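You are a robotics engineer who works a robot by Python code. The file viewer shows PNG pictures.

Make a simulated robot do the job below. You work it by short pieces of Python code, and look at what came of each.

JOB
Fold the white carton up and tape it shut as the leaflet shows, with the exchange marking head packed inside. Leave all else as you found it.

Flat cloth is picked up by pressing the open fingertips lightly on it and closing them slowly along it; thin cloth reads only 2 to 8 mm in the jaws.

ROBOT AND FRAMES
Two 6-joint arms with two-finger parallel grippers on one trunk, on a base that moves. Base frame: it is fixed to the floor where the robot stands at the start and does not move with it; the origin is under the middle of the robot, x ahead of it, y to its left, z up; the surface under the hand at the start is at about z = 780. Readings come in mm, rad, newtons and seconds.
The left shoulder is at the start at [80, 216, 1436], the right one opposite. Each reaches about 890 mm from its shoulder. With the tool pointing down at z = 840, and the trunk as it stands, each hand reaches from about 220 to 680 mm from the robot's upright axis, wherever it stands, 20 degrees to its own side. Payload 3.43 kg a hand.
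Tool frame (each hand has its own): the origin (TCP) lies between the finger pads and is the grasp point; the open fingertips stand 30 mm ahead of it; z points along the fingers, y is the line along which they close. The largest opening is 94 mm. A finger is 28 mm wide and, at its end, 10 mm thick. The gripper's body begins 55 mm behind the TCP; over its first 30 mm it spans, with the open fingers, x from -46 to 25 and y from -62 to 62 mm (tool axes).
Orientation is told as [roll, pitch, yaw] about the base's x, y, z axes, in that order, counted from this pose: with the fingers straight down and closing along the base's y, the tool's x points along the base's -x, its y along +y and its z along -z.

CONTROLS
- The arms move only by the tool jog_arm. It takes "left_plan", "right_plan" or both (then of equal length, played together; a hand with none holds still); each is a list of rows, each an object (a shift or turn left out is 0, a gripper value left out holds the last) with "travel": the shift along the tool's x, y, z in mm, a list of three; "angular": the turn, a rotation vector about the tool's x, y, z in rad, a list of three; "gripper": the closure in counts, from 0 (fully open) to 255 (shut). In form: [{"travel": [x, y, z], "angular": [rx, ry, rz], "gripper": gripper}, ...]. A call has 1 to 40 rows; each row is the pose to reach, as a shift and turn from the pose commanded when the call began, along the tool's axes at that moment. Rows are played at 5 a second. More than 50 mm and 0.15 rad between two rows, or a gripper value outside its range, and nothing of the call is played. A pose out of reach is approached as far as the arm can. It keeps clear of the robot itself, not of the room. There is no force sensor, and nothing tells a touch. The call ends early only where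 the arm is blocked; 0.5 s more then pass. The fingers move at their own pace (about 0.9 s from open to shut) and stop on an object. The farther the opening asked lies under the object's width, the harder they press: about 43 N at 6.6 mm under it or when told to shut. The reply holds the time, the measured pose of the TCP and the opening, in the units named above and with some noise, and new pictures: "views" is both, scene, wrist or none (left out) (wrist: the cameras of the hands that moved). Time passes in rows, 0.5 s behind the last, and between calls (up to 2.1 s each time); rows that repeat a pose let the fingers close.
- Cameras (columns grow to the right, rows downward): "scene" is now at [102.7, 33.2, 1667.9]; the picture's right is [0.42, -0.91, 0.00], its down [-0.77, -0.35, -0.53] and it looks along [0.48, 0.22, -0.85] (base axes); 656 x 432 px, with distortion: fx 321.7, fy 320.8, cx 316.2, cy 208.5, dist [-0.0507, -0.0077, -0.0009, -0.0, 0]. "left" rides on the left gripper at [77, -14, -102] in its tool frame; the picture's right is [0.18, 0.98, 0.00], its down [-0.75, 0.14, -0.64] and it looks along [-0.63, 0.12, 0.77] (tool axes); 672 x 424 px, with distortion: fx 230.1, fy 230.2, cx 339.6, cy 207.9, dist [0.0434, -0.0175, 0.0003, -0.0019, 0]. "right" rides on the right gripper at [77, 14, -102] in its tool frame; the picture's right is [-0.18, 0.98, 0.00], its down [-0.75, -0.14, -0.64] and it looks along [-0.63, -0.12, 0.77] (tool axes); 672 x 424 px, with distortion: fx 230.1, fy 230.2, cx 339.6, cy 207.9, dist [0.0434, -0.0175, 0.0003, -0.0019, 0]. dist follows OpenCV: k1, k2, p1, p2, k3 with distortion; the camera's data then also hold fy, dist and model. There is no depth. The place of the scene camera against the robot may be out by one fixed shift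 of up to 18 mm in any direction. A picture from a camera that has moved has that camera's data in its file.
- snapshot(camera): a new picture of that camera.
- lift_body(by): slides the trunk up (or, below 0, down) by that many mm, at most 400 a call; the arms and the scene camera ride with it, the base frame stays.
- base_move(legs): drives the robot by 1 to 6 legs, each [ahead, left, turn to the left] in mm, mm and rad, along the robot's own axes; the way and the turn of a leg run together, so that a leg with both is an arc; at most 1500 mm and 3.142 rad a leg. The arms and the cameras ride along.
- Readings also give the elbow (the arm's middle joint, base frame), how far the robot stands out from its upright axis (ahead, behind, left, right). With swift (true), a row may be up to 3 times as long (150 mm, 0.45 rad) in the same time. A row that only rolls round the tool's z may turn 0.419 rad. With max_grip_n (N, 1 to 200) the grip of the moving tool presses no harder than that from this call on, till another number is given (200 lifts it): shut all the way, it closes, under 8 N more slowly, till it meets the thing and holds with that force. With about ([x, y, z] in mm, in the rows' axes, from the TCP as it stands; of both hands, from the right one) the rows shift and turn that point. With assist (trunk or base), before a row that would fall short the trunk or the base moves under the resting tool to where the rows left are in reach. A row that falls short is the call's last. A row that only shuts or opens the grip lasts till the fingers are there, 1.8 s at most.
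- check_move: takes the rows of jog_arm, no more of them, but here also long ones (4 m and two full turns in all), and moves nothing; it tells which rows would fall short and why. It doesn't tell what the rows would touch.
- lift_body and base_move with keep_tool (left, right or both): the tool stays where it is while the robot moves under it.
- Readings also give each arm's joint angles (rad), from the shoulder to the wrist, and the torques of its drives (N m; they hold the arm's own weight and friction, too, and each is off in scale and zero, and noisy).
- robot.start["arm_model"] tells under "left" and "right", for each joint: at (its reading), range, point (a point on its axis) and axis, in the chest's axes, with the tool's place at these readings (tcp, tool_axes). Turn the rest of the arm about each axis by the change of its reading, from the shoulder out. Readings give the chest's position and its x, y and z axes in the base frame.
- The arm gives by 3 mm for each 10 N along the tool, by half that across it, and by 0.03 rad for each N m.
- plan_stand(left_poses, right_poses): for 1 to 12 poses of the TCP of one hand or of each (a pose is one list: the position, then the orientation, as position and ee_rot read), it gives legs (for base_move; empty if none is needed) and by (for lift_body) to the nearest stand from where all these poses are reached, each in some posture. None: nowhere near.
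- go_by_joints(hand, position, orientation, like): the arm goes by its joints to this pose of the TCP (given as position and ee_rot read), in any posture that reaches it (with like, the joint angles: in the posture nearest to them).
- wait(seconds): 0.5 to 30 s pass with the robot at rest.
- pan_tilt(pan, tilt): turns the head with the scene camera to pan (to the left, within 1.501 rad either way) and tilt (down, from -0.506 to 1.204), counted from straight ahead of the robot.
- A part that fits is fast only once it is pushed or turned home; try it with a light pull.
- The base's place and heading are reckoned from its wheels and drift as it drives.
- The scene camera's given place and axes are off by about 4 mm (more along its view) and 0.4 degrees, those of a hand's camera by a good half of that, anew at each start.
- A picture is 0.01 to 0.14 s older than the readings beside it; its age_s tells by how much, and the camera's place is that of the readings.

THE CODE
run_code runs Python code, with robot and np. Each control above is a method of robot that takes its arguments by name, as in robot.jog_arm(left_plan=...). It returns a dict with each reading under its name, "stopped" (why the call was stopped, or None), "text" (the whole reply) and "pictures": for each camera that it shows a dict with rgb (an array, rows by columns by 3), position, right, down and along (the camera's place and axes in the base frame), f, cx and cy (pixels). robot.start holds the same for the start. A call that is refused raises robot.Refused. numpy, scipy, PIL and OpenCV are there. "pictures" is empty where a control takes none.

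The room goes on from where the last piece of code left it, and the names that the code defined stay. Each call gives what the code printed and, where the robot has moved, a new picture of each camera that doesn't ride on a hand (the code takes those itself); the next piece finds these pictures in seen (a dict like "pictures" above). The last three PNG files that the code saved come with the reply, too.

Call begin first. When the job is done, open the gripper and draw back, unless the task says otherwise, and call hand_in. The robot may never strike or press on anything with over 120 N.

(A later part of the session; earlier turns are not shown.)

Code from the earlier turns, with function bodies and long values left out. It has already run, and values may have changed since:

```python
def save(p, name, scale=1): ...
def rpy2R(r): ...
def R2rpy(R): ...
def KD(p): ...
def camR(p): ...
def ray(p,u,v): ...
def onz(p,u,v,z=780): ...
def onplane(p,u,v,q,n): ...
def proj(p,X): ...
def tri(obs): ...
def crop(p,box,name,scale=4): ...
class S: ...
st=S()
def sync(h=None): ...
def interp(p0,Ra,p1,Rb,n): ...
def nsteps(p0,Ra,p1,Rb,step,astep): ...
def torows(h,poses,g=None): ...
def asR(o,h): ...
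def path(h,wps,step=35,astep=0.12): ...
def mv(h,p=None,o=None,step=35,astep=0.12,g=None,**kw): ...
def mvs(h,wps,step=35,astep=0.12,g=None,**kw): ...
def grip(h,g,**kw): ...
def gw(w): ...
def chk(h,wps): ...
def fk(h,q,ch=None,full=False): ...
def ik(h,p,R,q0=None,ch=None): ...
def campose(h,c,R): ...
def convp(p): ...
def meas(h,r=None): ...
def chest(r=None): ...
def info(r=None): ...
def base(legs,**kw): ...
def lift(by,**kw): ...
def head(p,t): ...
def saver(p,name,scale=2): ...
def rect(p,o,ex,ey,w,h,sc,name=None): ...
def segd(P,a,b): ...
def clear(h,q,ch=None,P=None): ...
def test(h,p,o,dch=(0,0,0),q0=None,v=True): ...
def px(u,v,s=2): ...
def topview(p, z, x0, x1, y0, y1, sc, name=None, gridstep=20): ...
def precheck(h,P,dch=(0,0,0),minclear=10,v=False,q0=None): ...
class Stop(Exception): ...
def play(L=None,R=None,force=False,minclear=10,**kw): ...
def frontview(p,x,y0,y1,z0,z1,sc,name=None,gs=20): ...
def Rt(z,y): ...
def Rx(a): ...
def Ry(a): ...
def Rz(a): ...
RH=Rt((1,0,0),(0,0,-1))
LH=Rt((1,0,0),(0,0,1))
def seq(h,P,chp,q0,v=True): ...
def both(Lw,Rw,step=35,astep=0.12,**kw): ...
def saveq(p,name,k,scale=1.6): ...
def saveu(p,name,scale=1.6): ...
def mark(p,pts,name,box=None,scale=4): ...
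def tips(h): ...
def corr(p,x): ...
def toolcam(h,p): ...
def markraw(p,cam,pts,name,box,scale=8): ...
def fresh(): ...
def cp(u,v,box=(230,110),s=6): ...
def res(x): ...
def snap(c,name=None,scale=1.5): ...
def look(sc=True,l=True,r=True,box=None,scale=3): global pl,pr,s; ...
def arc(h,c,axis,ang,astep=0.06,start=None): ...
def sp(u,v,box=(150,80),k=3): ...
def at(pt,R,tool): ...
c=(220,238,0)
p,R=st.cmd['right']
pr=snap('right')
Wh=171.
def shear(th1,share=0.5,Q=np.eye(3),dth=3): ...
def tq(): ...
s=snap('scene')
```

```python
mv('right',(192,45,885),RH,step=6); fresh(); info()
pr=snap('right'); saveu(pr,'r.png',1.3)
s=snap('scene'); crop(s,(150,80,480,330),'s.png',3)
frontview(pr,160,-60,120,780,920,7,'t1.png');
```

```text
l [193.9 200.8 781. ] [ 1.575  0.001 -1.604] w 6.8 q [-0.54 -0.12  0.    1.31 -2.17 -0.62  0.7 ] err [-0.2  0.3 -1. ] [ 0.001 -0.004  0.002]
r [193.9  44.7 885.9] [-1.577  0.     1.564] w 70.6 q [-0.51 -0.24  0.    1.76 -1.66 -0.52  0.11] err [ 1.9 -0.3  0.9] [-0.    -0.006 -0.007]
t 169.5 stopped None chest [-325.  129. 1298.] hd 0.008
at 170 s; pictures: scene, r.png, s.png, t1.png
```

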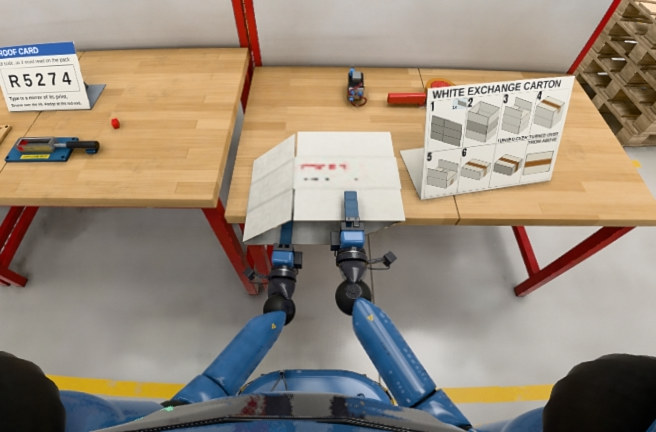

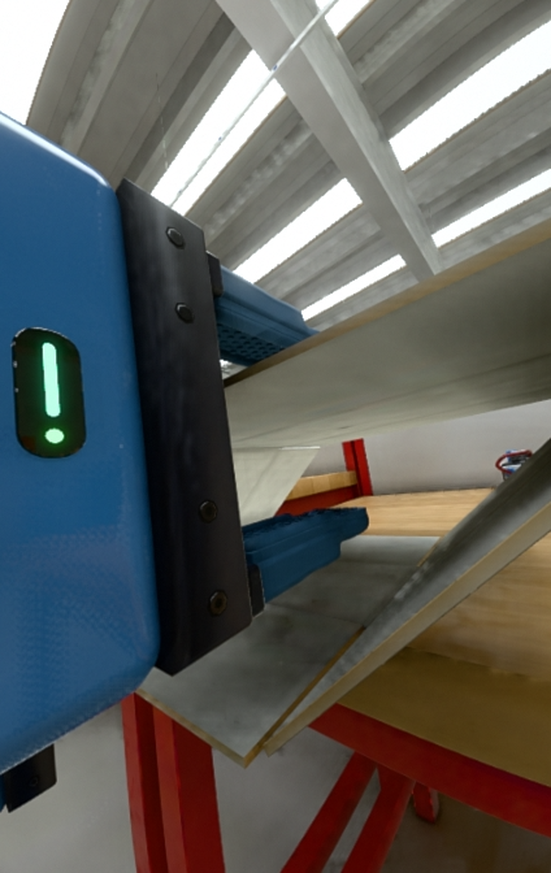

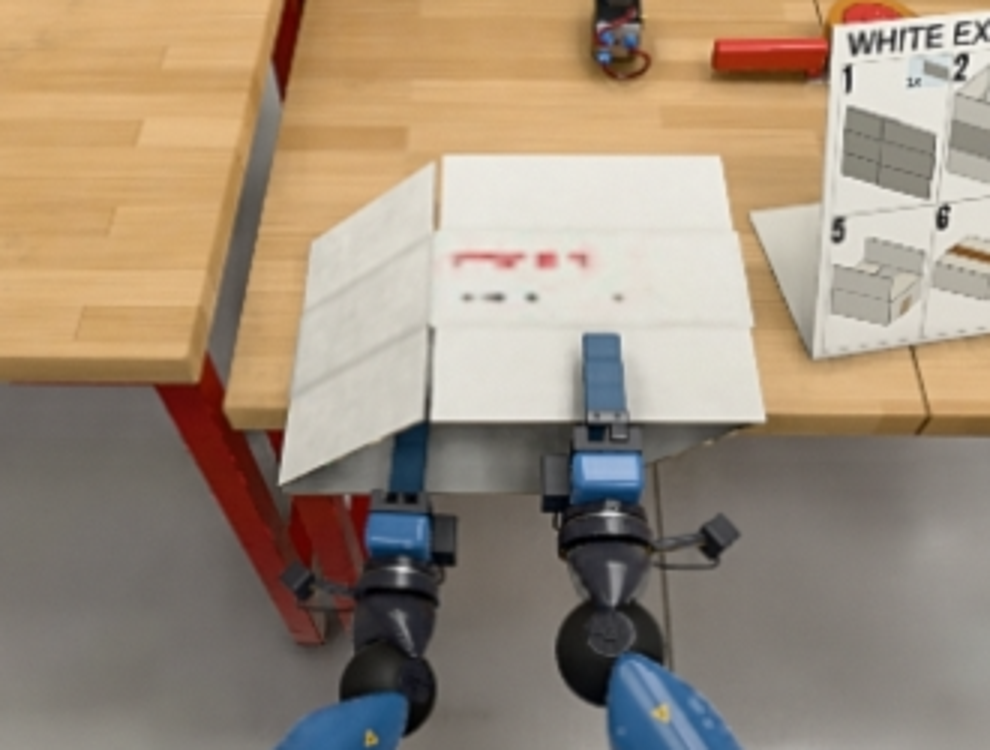

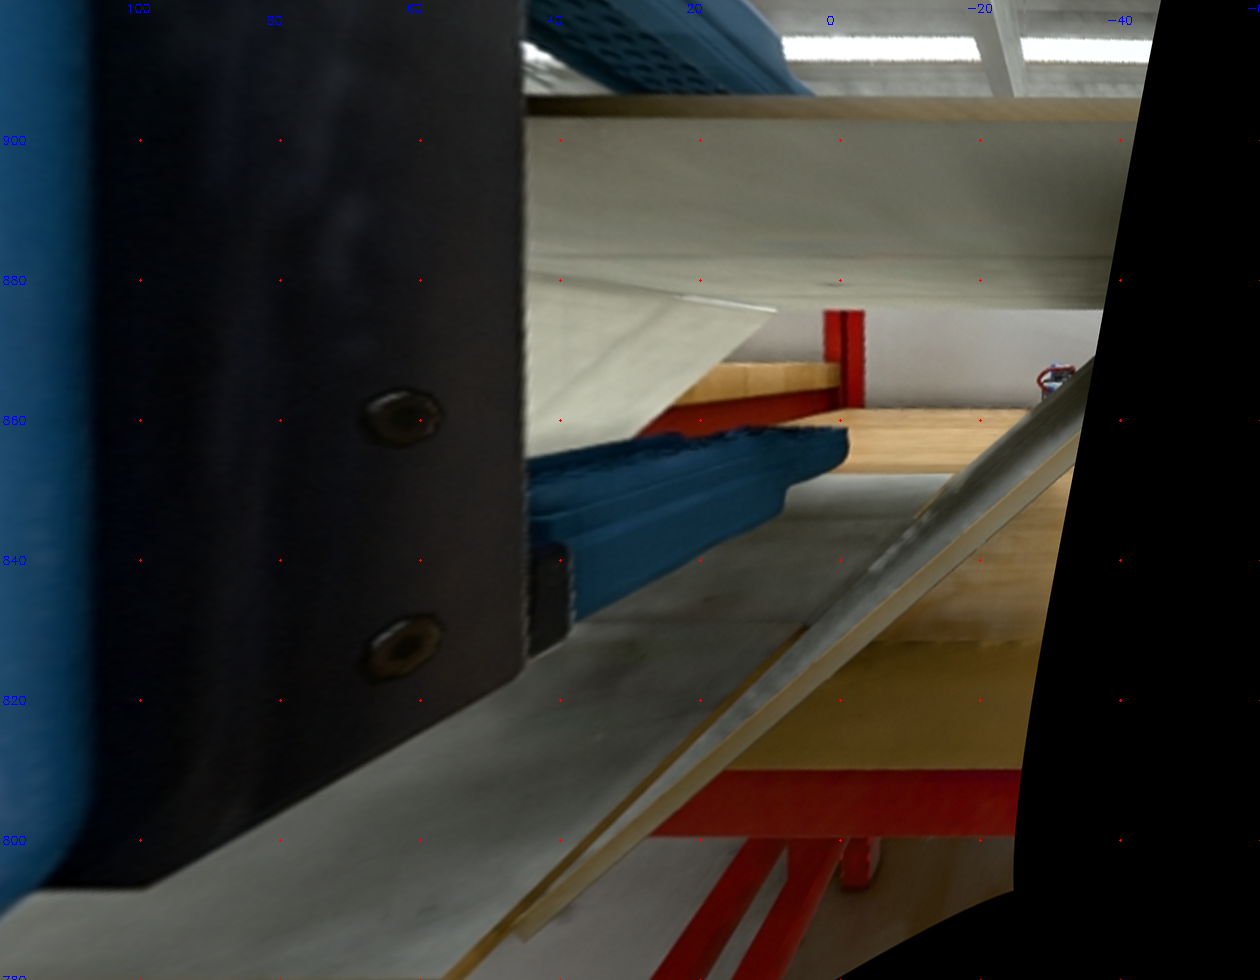

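```python
mv('right',(192,30,904.5),RH,step=8,g=gw(17)); grip('right',gw(17))
mv('right',(192,-22,904.5),RH,step=8); grip('right',255)
grip('left',gw(18)); mv('left',(194,252,782),LH,step=8,astep=0.01); grip('left',255); fresh(); info()
s=snap('scene'); crop(s,(150,80,480,330),'s0.png',3)
Wh=177.; st.th=np.arcsin((904.5-782-5)/Wh)
shear(90); info(); tq()
shear(110); info(); tq()
look(l=False,r=False)
```

```text
l [193.1 251.  781.2] [ 1.57  -0.001 -1.574] w 7.0 q [-0.38 -0.18  0.    1.37 -2.33 -0.53  0.83] err [-0.9 -1.  -0.8] [-0.001  0.001 -0.003]
r [190.6 -24.8 904.9] [-1.574  0.     1.567] w 7.1 q [-0.26 -0.32  0.    1.89 -1.59 -0.27  0.02] err [-1.4 -2.8  0.4] [-0.    -0.003 -0.004]
t 178.2 stopped None chest [-326.  129. 1298.] hd 0.008
l [192.9 185.6 782. ] [ 1.57  -0.001 -1.568] w 7.0 q [-0.6  -0.09  0.    1.29 -2.07 -0.7   0.61] err [-1.1 -0.2 -0. ] [-0.001  0.001  0.003]
r [191.9  42.6 966.2] [-1.574 -0.001  1.573] w 7.1 q [-0.5  -0.25  0.    2.02 -1.22 -0.54 -0.4 ] err [-0.1 -1.6  2.2] [ 0.001 -0.003  0.002]
t 182.1 stopped None chest [-326.  129. 1298.] hd 0.008
tq L [-2.83, 8.28, 1.09, 5.4, -0.41, -0.03, 0.07] R [-0.07, 5.14, -0.32, 8.17, -0.54, 0.86, -0.12]
l [192.8 156.5 782.5] [ 1.569 -0.001 -1.567] w 7.0 q [-0.68 -0.04  0.    1.23 -2.   -0.77  0.57] err [-1.2  1.   0.5] [-0.001  0.002  0.004]
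r [191.8  73.5 954.6] [-1.579 -0.     1.573] w 7.1 q [-0.6  -0.21  0.    1.95 -1.33 -0.62 -0.3 ] err [-0.2 -1.   1.3] [ 0.    -0.008  0.002]
t 183.8 stopped None chest [-327.  129. 1298.] hd 0.008
tq L [-2.34, 8.9, 1.15, 5.32, -0.35, 0.07, 0.01] R [0.29, 6.11, -0.58, 7.85, -0.42, 0.21, -0.05]
at 184 s; pictures: scene, s0.png, s.png
```

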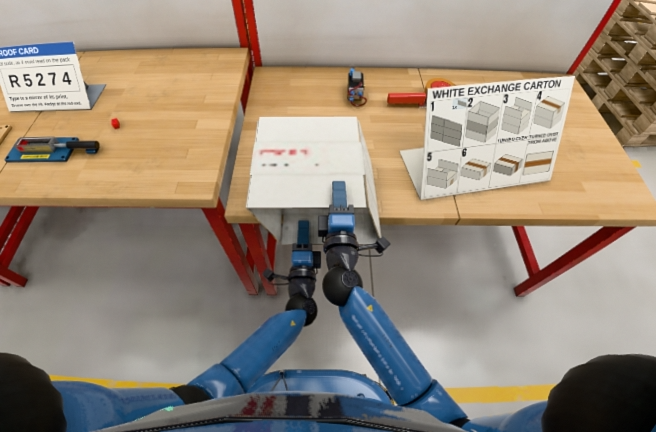

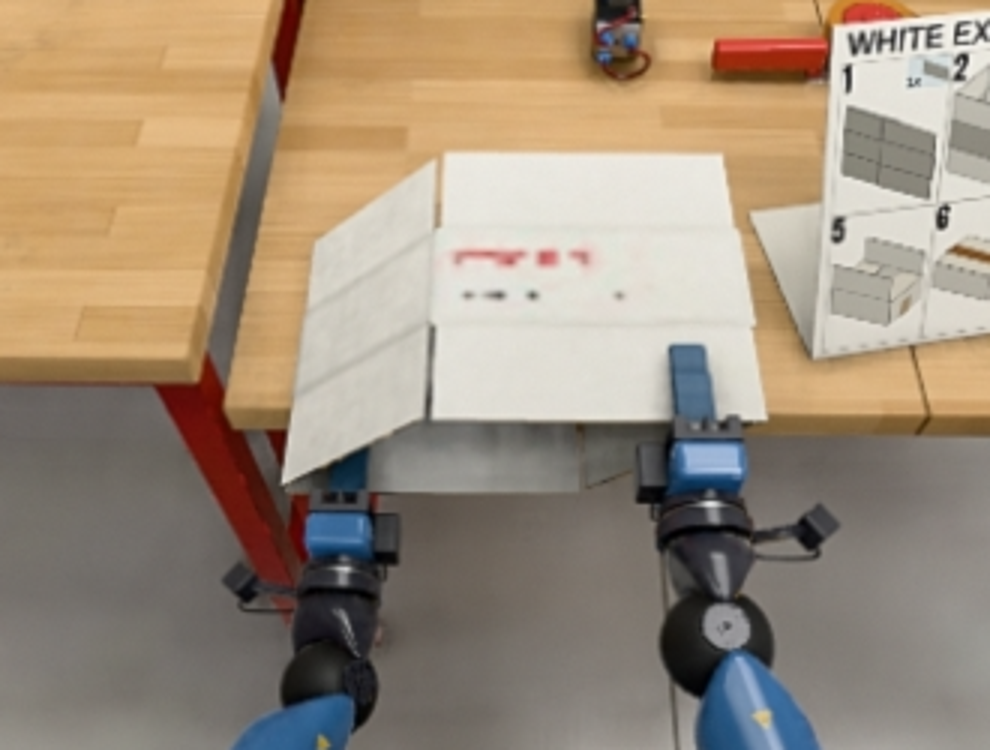

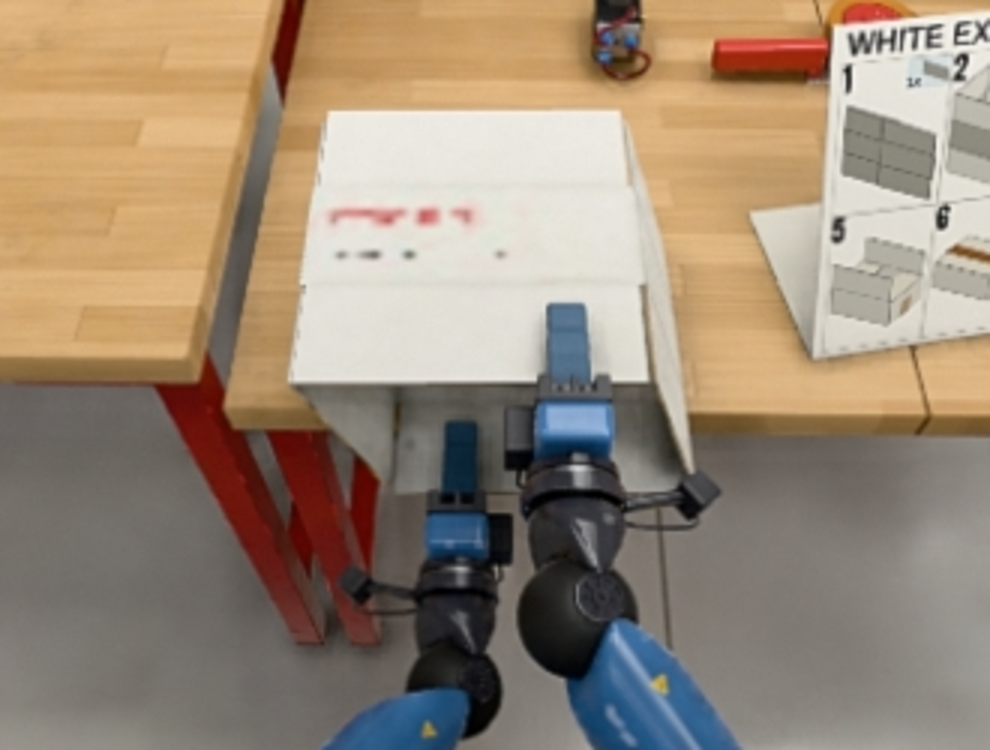

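```python
shear(130); info(); tq()
s=snap('scene'); crop(s,(150,80,480,330),'s0.png',3)
shear(90); info(); tq()
grip('right',gw(40)); robot.wait(seconds=1.0); fresh(); info()
s=snap('scene'); crop(s,(150,80,480,330),'s.png',3)
frontview(s,160,-120,340,740,1000,2.8,'t1.png');
```

```text
l [193.3 128.8 781.8] [ 1.567 -0.001 -1.565] w 7.0 q [-0.75  0.01  0.    1.18 -1.95 -0.83  0.54] err [-0.7 -0.1 -0.2] [-0.001  0.004  0.006]
r [191.3 101.2 926.1] [-1.584 -0.001  1.576] w 7.1 q [-0.67 -0.16  0.    1.82 -1.49 -0.67 -0.11] err [-0.7  0.1  3.5] [ 0.001 -0.013  0.005]
t 185.7 stopped None chest [-326.  130. 1298.] hd 0.008
tq L [-2.2, 10.02, 0.84, 5.8, -0.58, -0.13, -0.03] R [1.09, 6.64, -0.13, 6.15, -0.08, -0.54, -0.11]
l [193.9 184.4 782.5] [ 1.566  0.001 -1.573] w 7.0 q [-0.6  -0.09  0.    1.29 -2.06 -0.69  0.61] err [-0.1 -1.5  0.5] [ 0.001  0.005 -0.002]
r [192.7  42.7 965.4] [-1.575  0.     1.568] w 7.1 q [-0.5  -0.25  0.    2.02 -1.24 -0.55 -0.39] err [ 0.7 -1.4  1.4] [-0.    -0.004 -0.003]
t 188.9 stopped None chest [-326.  129. 1298.] hd 0.008
tq L [-1.23, 8.99, 1.0, 5.75, -0.44, -0.63, 0.08] R [0.17, 5.14, 0.4, 8.52, -0.58, 0.56, 0.02]
l [193.7 184.4 782.3] [ 1.568  0.    -1.574] w 7.0 q [-0.6  -0.09  0.    1.29 -2.07 -0.69  0.61] err [-0.3 -1.4  0.3] [ 0.     0.003 -0.003]
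r [192.9  42.7 965.1] [-1.575  0.     1.568] w 39.7 q [-0.5  -0.25  0.    2.02 -1.24 -0.55 -0.39] err [ 0.9 -1.5  1.1] [-0.    -0.004 -0.003]
t 191.4 stopped None chest [-325.  130. 1299.] hd 0.008
at 191 s; pictures: scene, s0.png, s.png, t1.png
```

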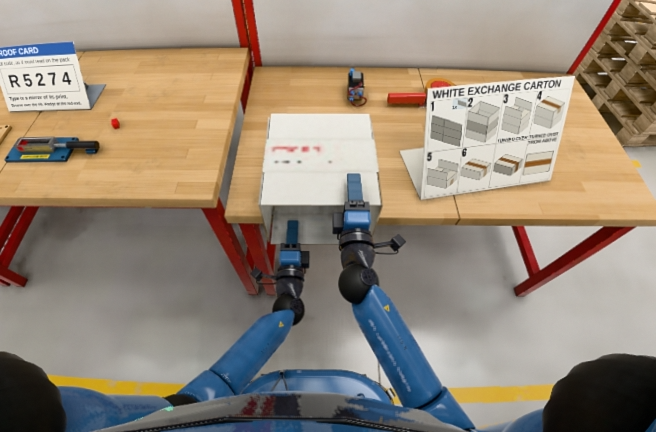

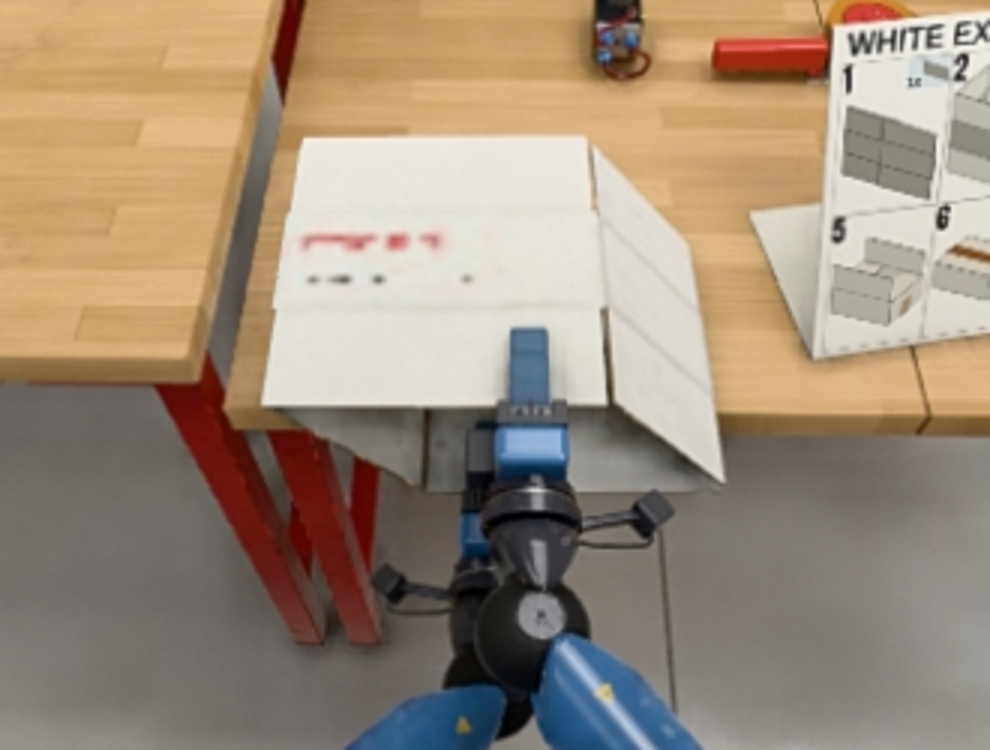

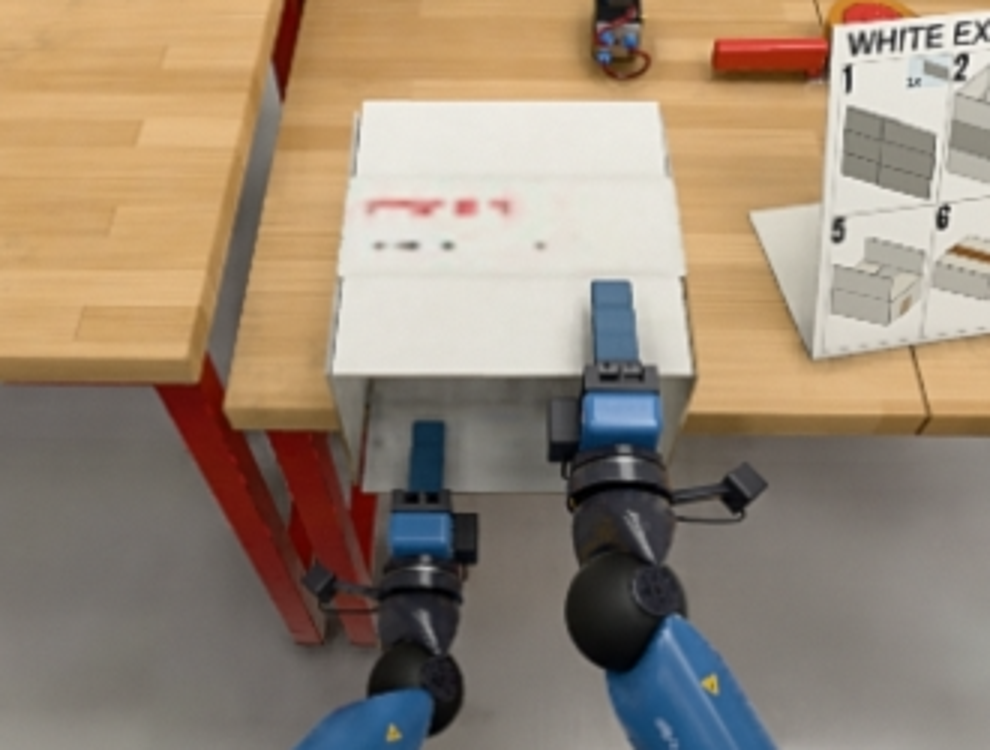

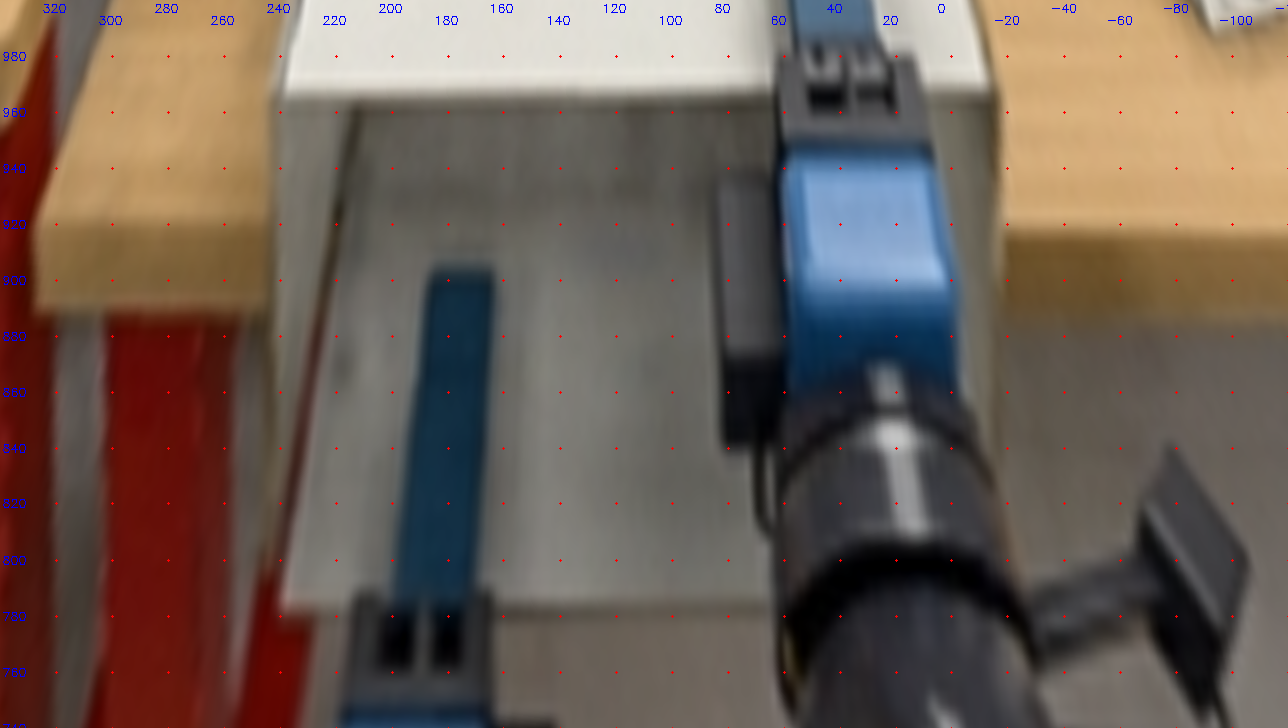

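```python
mv('right',(192,40,965),RH); grip('right',255); fresh(); info()
box=S()
def attach(c,Q=np.eye(3)):
    box.rel={h:(Q.T@(st.cmd[h][0]-np.array(c)),Q.T@st.cmd[h][1]) for h in('left','right')}
def hands(c,Q): return [(np.array(c)+Q@box.rel[h][0],Q@box.rel[h][1]) for h in('left','right')]
attach((303,112,873.5))
def zc(a,m=12): return 780+m+143*np.sin(a)+93*np.cos(a)
P1=[hands((303+20*a/0.8,112+18*a/0.8,zc(a,20)),Ry(a)) for a in np.linspace(0,0.8,5)]
q1=seq('left',[x[0] for x in P1],(-325,130,1298),st.last['left_joint angles'])[-1][0]
q2=seq('right',[x[1] for x in P1],(-325,130,1298),st.last['right_joint angles'])[-1][0]
P2=[hands((450,130,zc(a)),Ry(a)) for a in np.linspace(0.8,np.pi/2,5)]
seq('left',[x[0] for x in P2],(-130,130,1500),q1);seq('right',[x[1] for x in P2],(-130,130,1500),q2);
```

```text
l [193.7 184.4 782.3] [ 1.569  0.001 -1.572] w 7.0 q [-0.6  -0.09  0.    1.29 -2.07 -0.69  0.61] err [-0.3 -1.4  0.3] [ 0.001  0.002 -0.001]
r [192.5  40.3 965.2] [-1.577  0.     1.568] w 7.0 q [-0.49 -0.25  0.    2.02 -1.23 -0.53 -0.39] err [0.5 0.3 0.2] [-0.    -0.006 -0.003]
t 194.2 stopped None chest [-325.  130. 1299.] hd 0.008
l [194. 186. 802.] [-0.6  -0.12  0.    1.38 -1.99 -0.67  0.52] e 0.0 m 0.87 elb [  74.  220. -364.] wr [ 314.   56. -496.] cl 303
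l [183. 190. 852.] [-0.6  -0.22  0.    1.76 -1.25 -0.62 -0.25] e 0.0 m 0.8 elb [  46.  239. -362.] wr [ 307.   60. -406.] cl 312
l [177. 195. 900.] [-0.57 -0.21  0.    2.03 -0.72 -0.86 -0.8 ] e 0.0 m 0.53 elb [  47.  237. -362.] wr [ 313.   65. -319.] cl 322
l [176. 199. 944.] [-0.52 -0.11  0.    2.2  -0.46 -1.22 -1.09] e 0.0 m 0.37 elb [  78.  217. -364.] wr [ 332.   69. -239.] cl 331
l [181. 204. 982.] [-0.46  0.06  0.    2.26 -0.32 -1.61 -1.24] e 0.0 m 0.31 elb [ 133.  189. -359.] wr [ 364.   74. -169.] cl 339
r [192.  40. 984.] [-0.5  -0.25  0.    2.08 -1.12 -0.56 -0.51] e 0.0 m 0.49 elb [  34. -241. -360.] wr [ 312.  -90. -314.] cl 196
r [ 217.   44. 1031.] [-0.46 -0.09  0.    2.22 -0.6  -0.88 -1.06] e 0.0 m 0.34 elb [  83. -214. -364.] wr [ 341.  -85. -226.] cl 194
r [ 246.   49. 1069.] [-0.42  0.14  0.    2.24 -0.4  -1.27 -1.27] e 0.0 m 0.32 elb [ 158. -181. -354.] wr [ 383.  -81. -149.] cl 188
r [ 278.   54. 1096.] [-0.37  0.37  0.    2.15 -0.31 -1.59 -1.36] e 0.0 m 0.41 elb [ 234. -155. -324.] wr [434. -76. -87.] cl 180
r [ 311.   58. 1111.] [-0.33  0.58  0.    1.97 -0.24 -1.8  -1.38] e 0.0 m 0.21 elb [ 296. -140. -283.] wr [493. -72. -40.] cl 170
l [308. 204. 974.] [-0.58 -0.27  0.    1.89 -0.47 -1.   -0.86] e 0.0 m 0.67 elb [  29.  249. -359.] wr [ 296.   74. -379.] cl 299
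l [ 314.  204. 1004.] [-0.51 -0.18  0.    1.99 -0.28 -1.3  -1.05] e 0.0 m 0.58 elb [  55.  229. -363.] wr [ 332.   74. -324.] cl 298
l [ 324.  204. 1026.] [-0.44 -0.05  0.    1.99 -0.16 -1.59 -1.16] e 0.0 m 0.42 elb [  98.  207. -364.] wr [ 377.   74. -284.] cl 297
l [ 339.  204. 1040.] [-0.38  0.1   0.    1.9  -0.07 -1.82 -1.21] e 0.0 m 0.19 elb [ 148.  188. -357.] wr [ 430.   74. -259.] cl 294
l [ 358.  204. 1044.] [-0.33  0.25  0.    1.72  0.   -1.97 -1.24] e 0.0 m 0.03 elb [ 199.  174. -342.] wr [ 488.   74. -251.] cl 286
r [ 438.   58. 1103.] [-0.39  0.1   0.    1.93 -0.28 -1.31 -1.21] e 0.0 m 0.64 elb [ 147. -188. -357.] wr [ 425.  -72. -250.] cl 139
r [ 466.   58. 1106.] [-0.34  0.27  0.    1.79 -0.18 -1.51 -1.27] e 0.0 m 0.5 elb [ 203. -172. -340.] wr [ 484.  -72. -223.] cl 142
r [ 493.   58. 1097.] [-0.3   0.43  0.    1.58 -0.11 -1.64 -1.3 ] e 0.0 m 0.37 elb [ 256. -161. -314.] wr [ 546.  -72. -213.] cl 143
r [ 519.   58. 1077.] [-0.27  0.6   0.    1.27 -0.05 -1.68 -1.32] e 0.0 m 0.33 elb [ 306. -154. -279.] wr [ 609.  -72. -222.] cl 139
r [ 542.   58. 1046.] [-0.24  0.82  0.    0.77  0.   -1.59 -1.33] e 0.0 m 0.41 elb [ 362. -147. -219.] wr [ 671.  -72. -249.] cl 137
at 194 s; pictures: scene
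```

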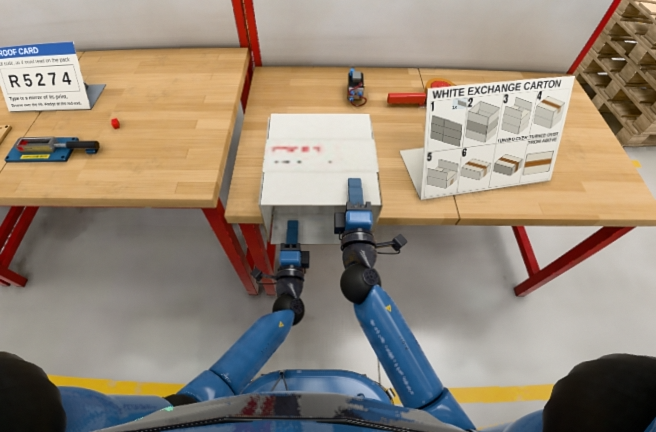

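```python
def carry(poses):
    H=[hands(c,Q) for c,Q in poses]; play(L=[x[0] for x in H],R=[x[1] for x in H])
carry([((303,112,873.5+d),np.eye(3)) for d in (5,10,15,20)]+[((303+20*a/0.8,112+18*a/0.8,zc(a,20)),Ry(a)) for a in np.linspace(0.05,0.8,16)])
info(); tq()
lift(200)
p,R=st.cmd['left']; print(p-Ry(0.8)@box.rel['left'][0]); p,R=st.cmd['right']; print(p-Ry(0.8)@box.rel['right'][0])
```

```text
l [181.2 204.1 983.1] [ 0.768 -0.003 -1.575] w 7.0 q [-0.46  0.07  0.    2.26 -0.31 -1.61 -1.24] err [-0.2  0.3  1.3] [-0.003  0.003 -0.004]
r [ 310.8   56.9 1110.6] [-0.775 -0.001  1.571] w 7.0 q [-0.33  0.58  0.    1.98 -0.24 -1.8  -1.38] err [-0.5 -1.1 -0.2] [ 0.001 -0.004  0.   ]
t 198.9 stopped None chest [-326.  130. 1299.] hd 0.008
tq L [-0.97, 12.55, 0.92, 5.63, -0.08, 0.95, 0.03] R [-1.41, 19.11, -0.21, 5.66, -0.28, 1.02, 0.0]
l [ 182.   204.5 1180.6] [ 0.766 -0.002 -1.574] w 7.0 q [-0.47  0.07  0.    2.25 -0.31 -1.61 -1.24] err [0. 0. 0.] [0. 0. 0.]
r [ 312.5   58.8 1309.7] [-0.773 -0.002  1.569] w 7.0 q [-0.33  0.57  0.    1.97 -0.24 -1.8  -1.38] err [0. 0. 0.] [0. 0. 0.]
t 201.9 stopped None chest [-325.  130. 1498.] hd 0.008
[ 323.589  130.689 1166.157]
[ 324.229  130.788 1166.325]
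at 202 s; pictures: scene
```

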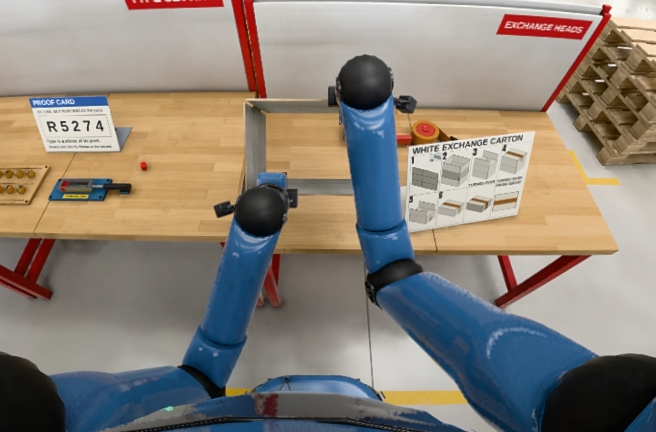

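```python
base([[195,0,0]])
c0=(st.cmd['left'][0]-Ry(0.8)@box.rel['left'][0]+st.cmd['right'][0]-Ry(0.8)@box.rel['right'][0])/2; print(c0)
c1=np.array([455,135,zc(0.8)])
carry([(c0+(c1-c0)*t,Ry(0.8)) for t in np.linspace(0.1,1,10)]+[((455,135,zc(a)),Ry(a)) for a in np.linspace(0.85,np.pi/2,14)])
info(); tq()
look(box=(150,60,480,310))
```

```text
l [ 375.6  203.6 1180.5] [ 0.763 -0.002 -1.576] w 7.0 q [-0.47  0.07  0.    2.25 -0.31 -1.61 -1.24] err [0. 0. 0.] [0. 0. 0.]
r [ 506.2   58.5 1308.8] [-0.772  0.     1.569] w 7.0 q [-0.33  0.58  0.    1.97 -0.24 -1.8  -1.38] err [0. 0. 0.] [0. 0. 0.]
t 204.1 stopped None chest [-131.  132. 1499.] hd 0.002
[ 517.54   130.178 1165.741]
l [ 361.8  211.2 1044.6] [ 0.004 -0.002 -1.572] w 7.0 q [-0.32  0.26  0.    1.72  0.   -1.98 -1.25] err [-1.7  2.4  0.6] [-0.002 -0.004 -0.001]
r [ 545.1   62.3 1046.2] [ 0.001 -0.003  1.568] w 7.0 q [-0.23  0.85  0.    0.73  0.   -1.58 -1.33] err [-1.4 -0.7  0.2] [ 0.003  0.001 -0.003]
t 209.4 stopped None chest [-133.  131. 1499.] hd 0.002
tq L [-0.42, 15.76, 1.0, 5.35, 0.25, 0.2, 0.14] R [-0.18, 24.06, -0.71, 7.81, -0.03, -0.01, 0.04]
at 209 s; pictures: scene, l.png, r.png, s.png
```

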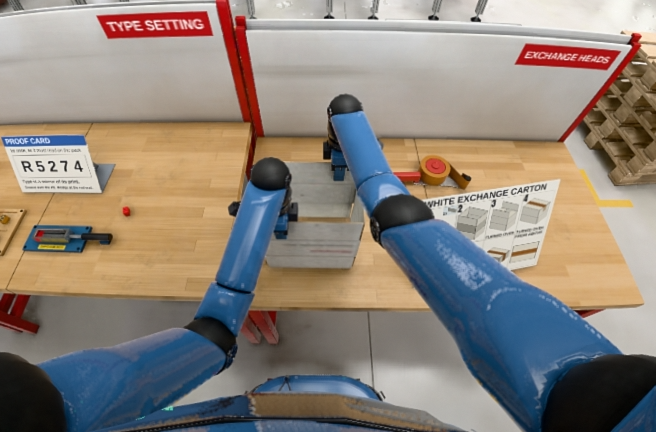

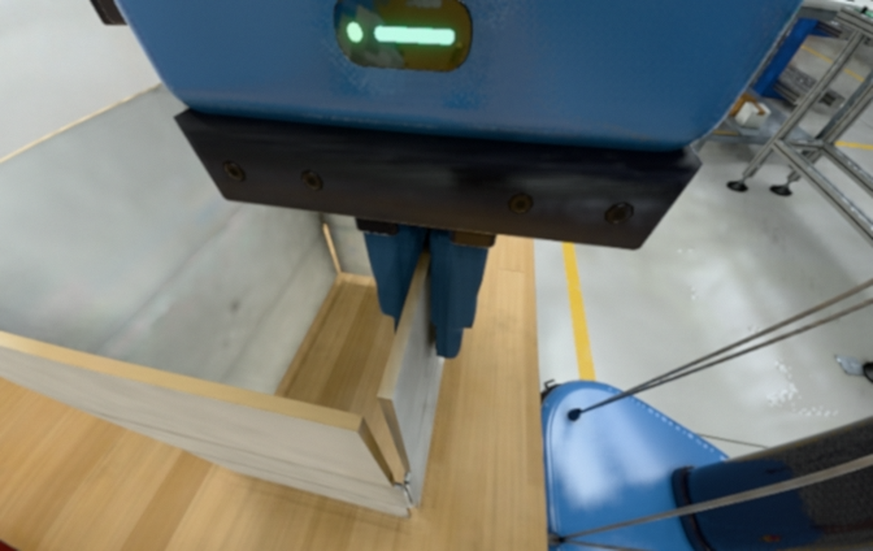

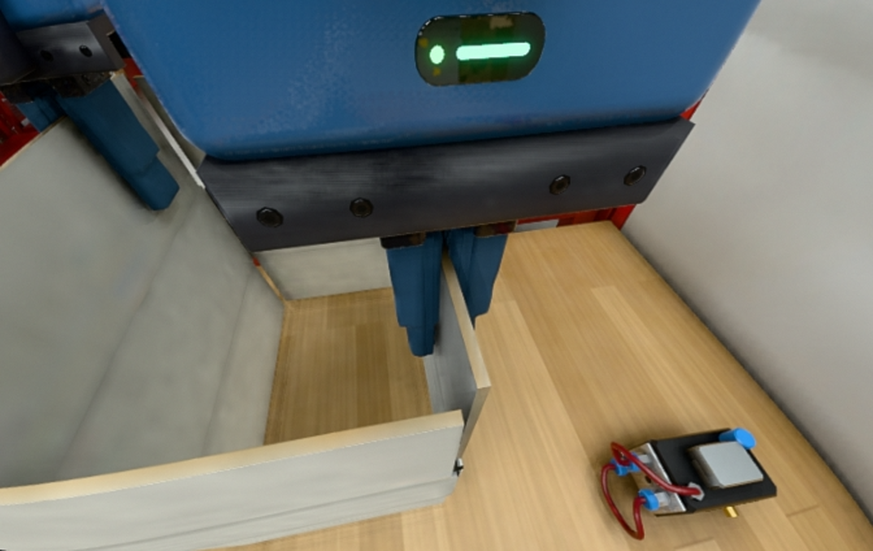

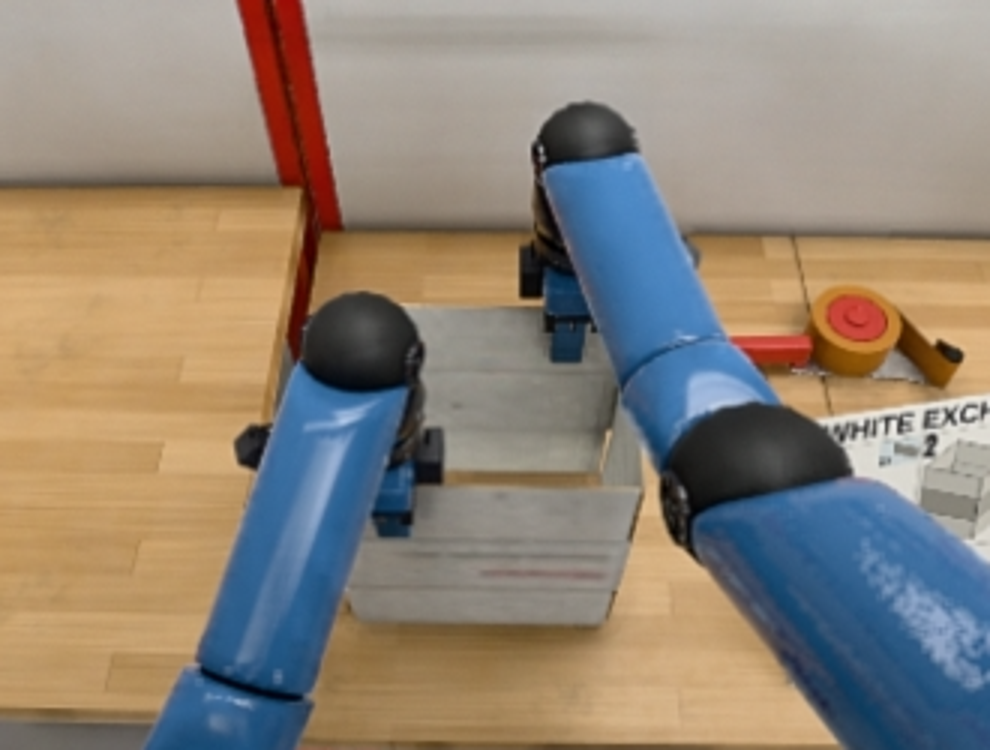

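```python
carry([((455,135,z),Ry(np.pi/2)) for z in (932,929,926,924,923)]); fresh(); info(); tq()
play(L=[st.cmd['left']],R=[st.cmd['right']],gl=gw(60),gr=gw(60)); fresh()
LD=Ry(np.pi/2)@LH; RD=Ry(np.pi/2)@RH
pl_,pr_=st.cmd['left'][0],st.cmd['right'][0]
both([(pl_+[0,0,35],Ry(-0.15)@LD),(pl_+[-3,0,95],Ry(-0.4)@LD)],[(pr_+[0,0,35],Ry(-0.05)@RD),(pr_+[0,0,95],Ry(-0.2)@RD)],step=12)
fresh(); info(); look(box=(150,60,480,310))
```

```text
l [ 361.   212.2 1033.8] [ 0.002 -0.003 -1.575] w 7.0 q [-0.32  0.26  0.    1.68  0.   -1.94 -1.26] err [-2.5  3.4  1.8] [-0.003 -0.002 -0.004]
r [ 544.    62.5 1036.1] [-0.001 -0.003  1.564] w 7.0 q [-0.23  0.86  0.    0.68  0.   -1.54 -1.33] err [-2.5 -0.5  2.1] [ 0.003 -0.001 -0.007]
t 211.2 stopped None chest [-133.  131. 1498.] hd 0.002
tq L [-0.74, 15.23, 1.22, 5.88, 0.12, 0.23, 0.13] R [0.12, 23.18, -0.03, 6.9, 0.02, -0.05, 0.0]
l [ 357.5  210.4 1128.2] [ 0.408 -0.003 -1.571] w 60.1 q [-0.39  0.15  0.    2.11 -0.16 -1.87 -1.25] err [-3.   1.6  1.2] [-0.003 -0.008 -0.   ]
r [ 540.7   63.6 1131.8] [-0.205  0.     1.57 ] w 59.9 q [-0.26  0.71  0.    1.24 -0.05 -1.76 -1.32] err [-5.8  0.6  2.8] [-0.    -0.005 -0.001]
t 216.3 stopped None chest [-135.  132. 1499.] hd 0.002
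at 216 s; pictures: scene, l.png, r.png, s.png
```

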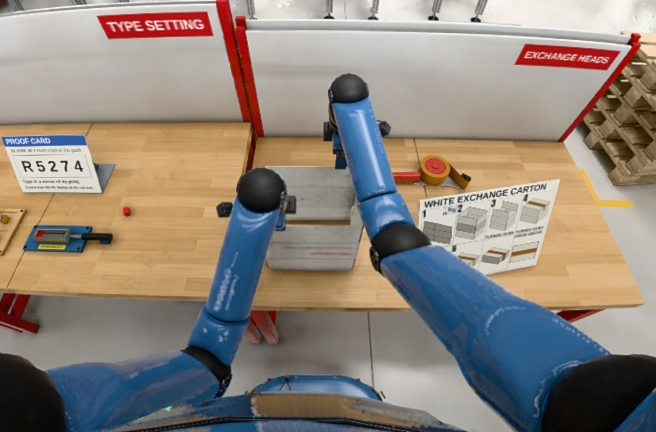

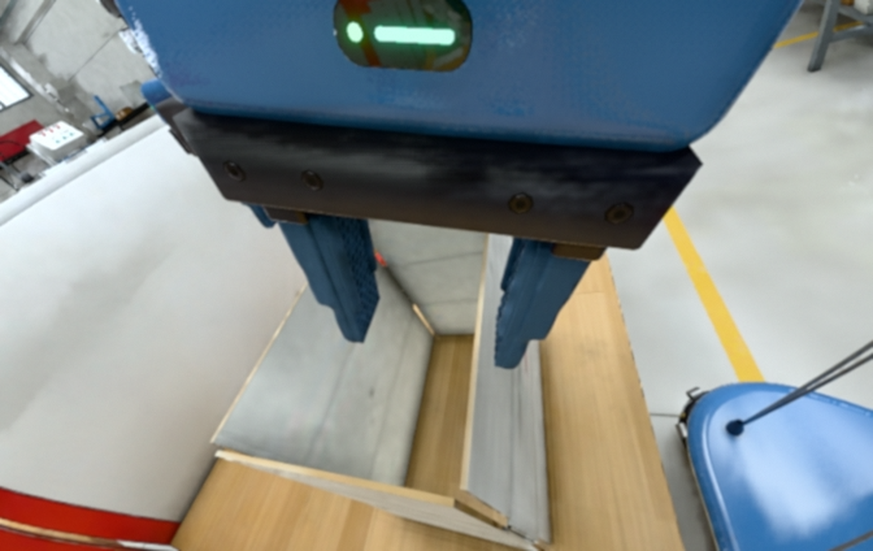

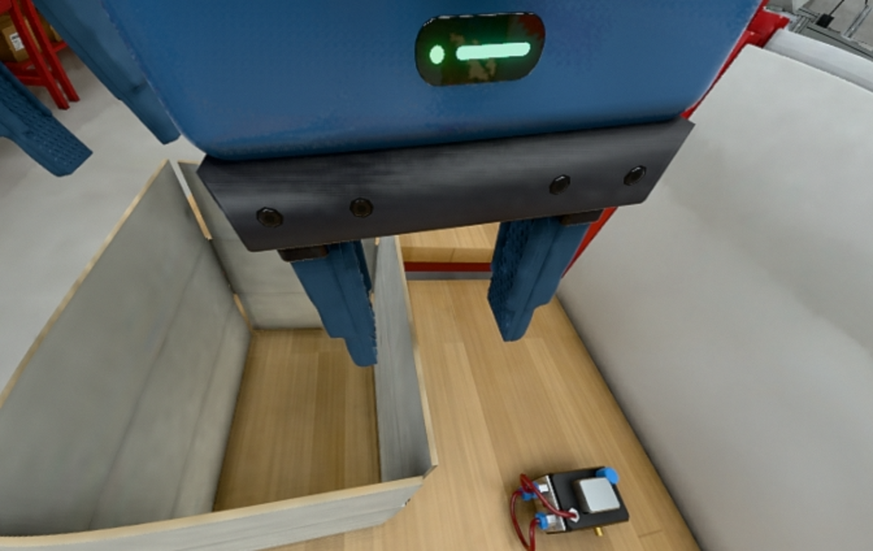

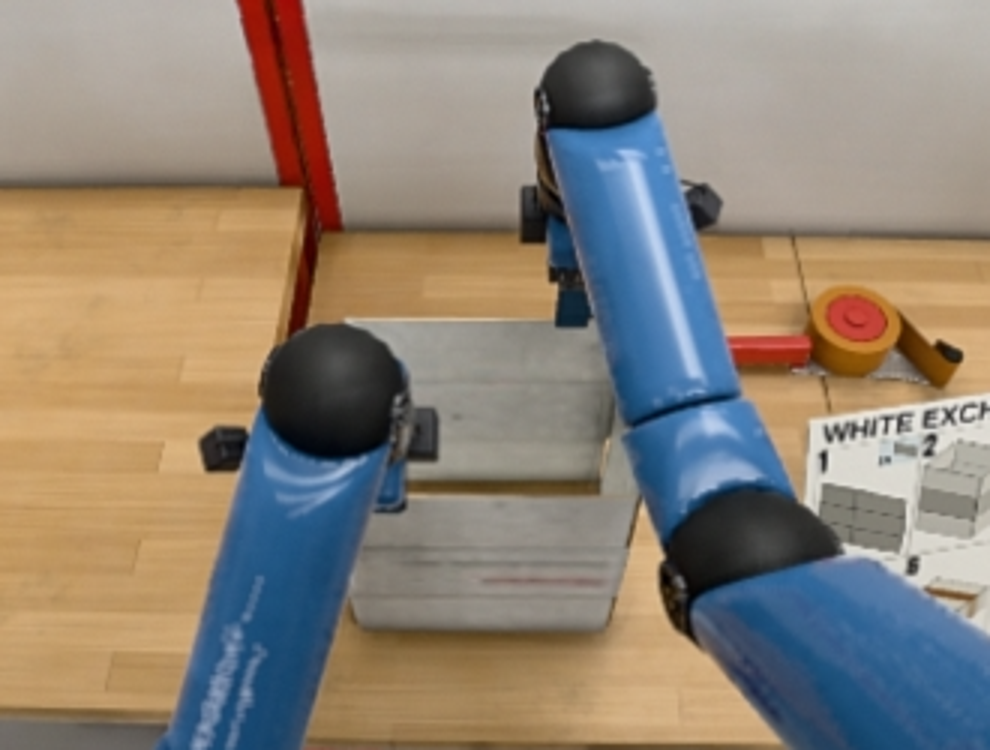

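```python
sync()
RLo=Ry(-0.3)@Rx(-0.35)@LD; RRo=Ry(-0.3)@Rx(0.35)@RD
print(RLo[:,2],RRo[:,2])
both([((450,340,1130),RLo)],[((450,-70,1135),RRo)],step=30)
fresh(); info(); look(box=(150,60,480,310))
topview(s,1066,300,620,-60,340,3,'s.png');
```

```text
[ 0.278 -0.343 -0.897] [ 0.278  0.343 -0.897]
l [ 451.8  338.5 1129. ] [ 0.313 -0.332 -1.672] w 60.1 q [ 0.13  0.37  0.    1.77  0.4  -1.87 -1.58] err [ 1.8 -1.5 -1. ] [0.002 0.005 0.005]
r [ 452.   -69.5 1133.4] [-0.315 -0.334  1.68 ] w 59.9 q [ 0.13  0.38  0.    1.78  0.41 -1.88 -1.57] err [ 2.   0.5 -1.6] [-0.     0.003  0.003]
t 218.5 stopped None chest [-134.  132. 1499.] hd 0.002
at 218 s; pictures: scene, l.png, r.png, s.png
```

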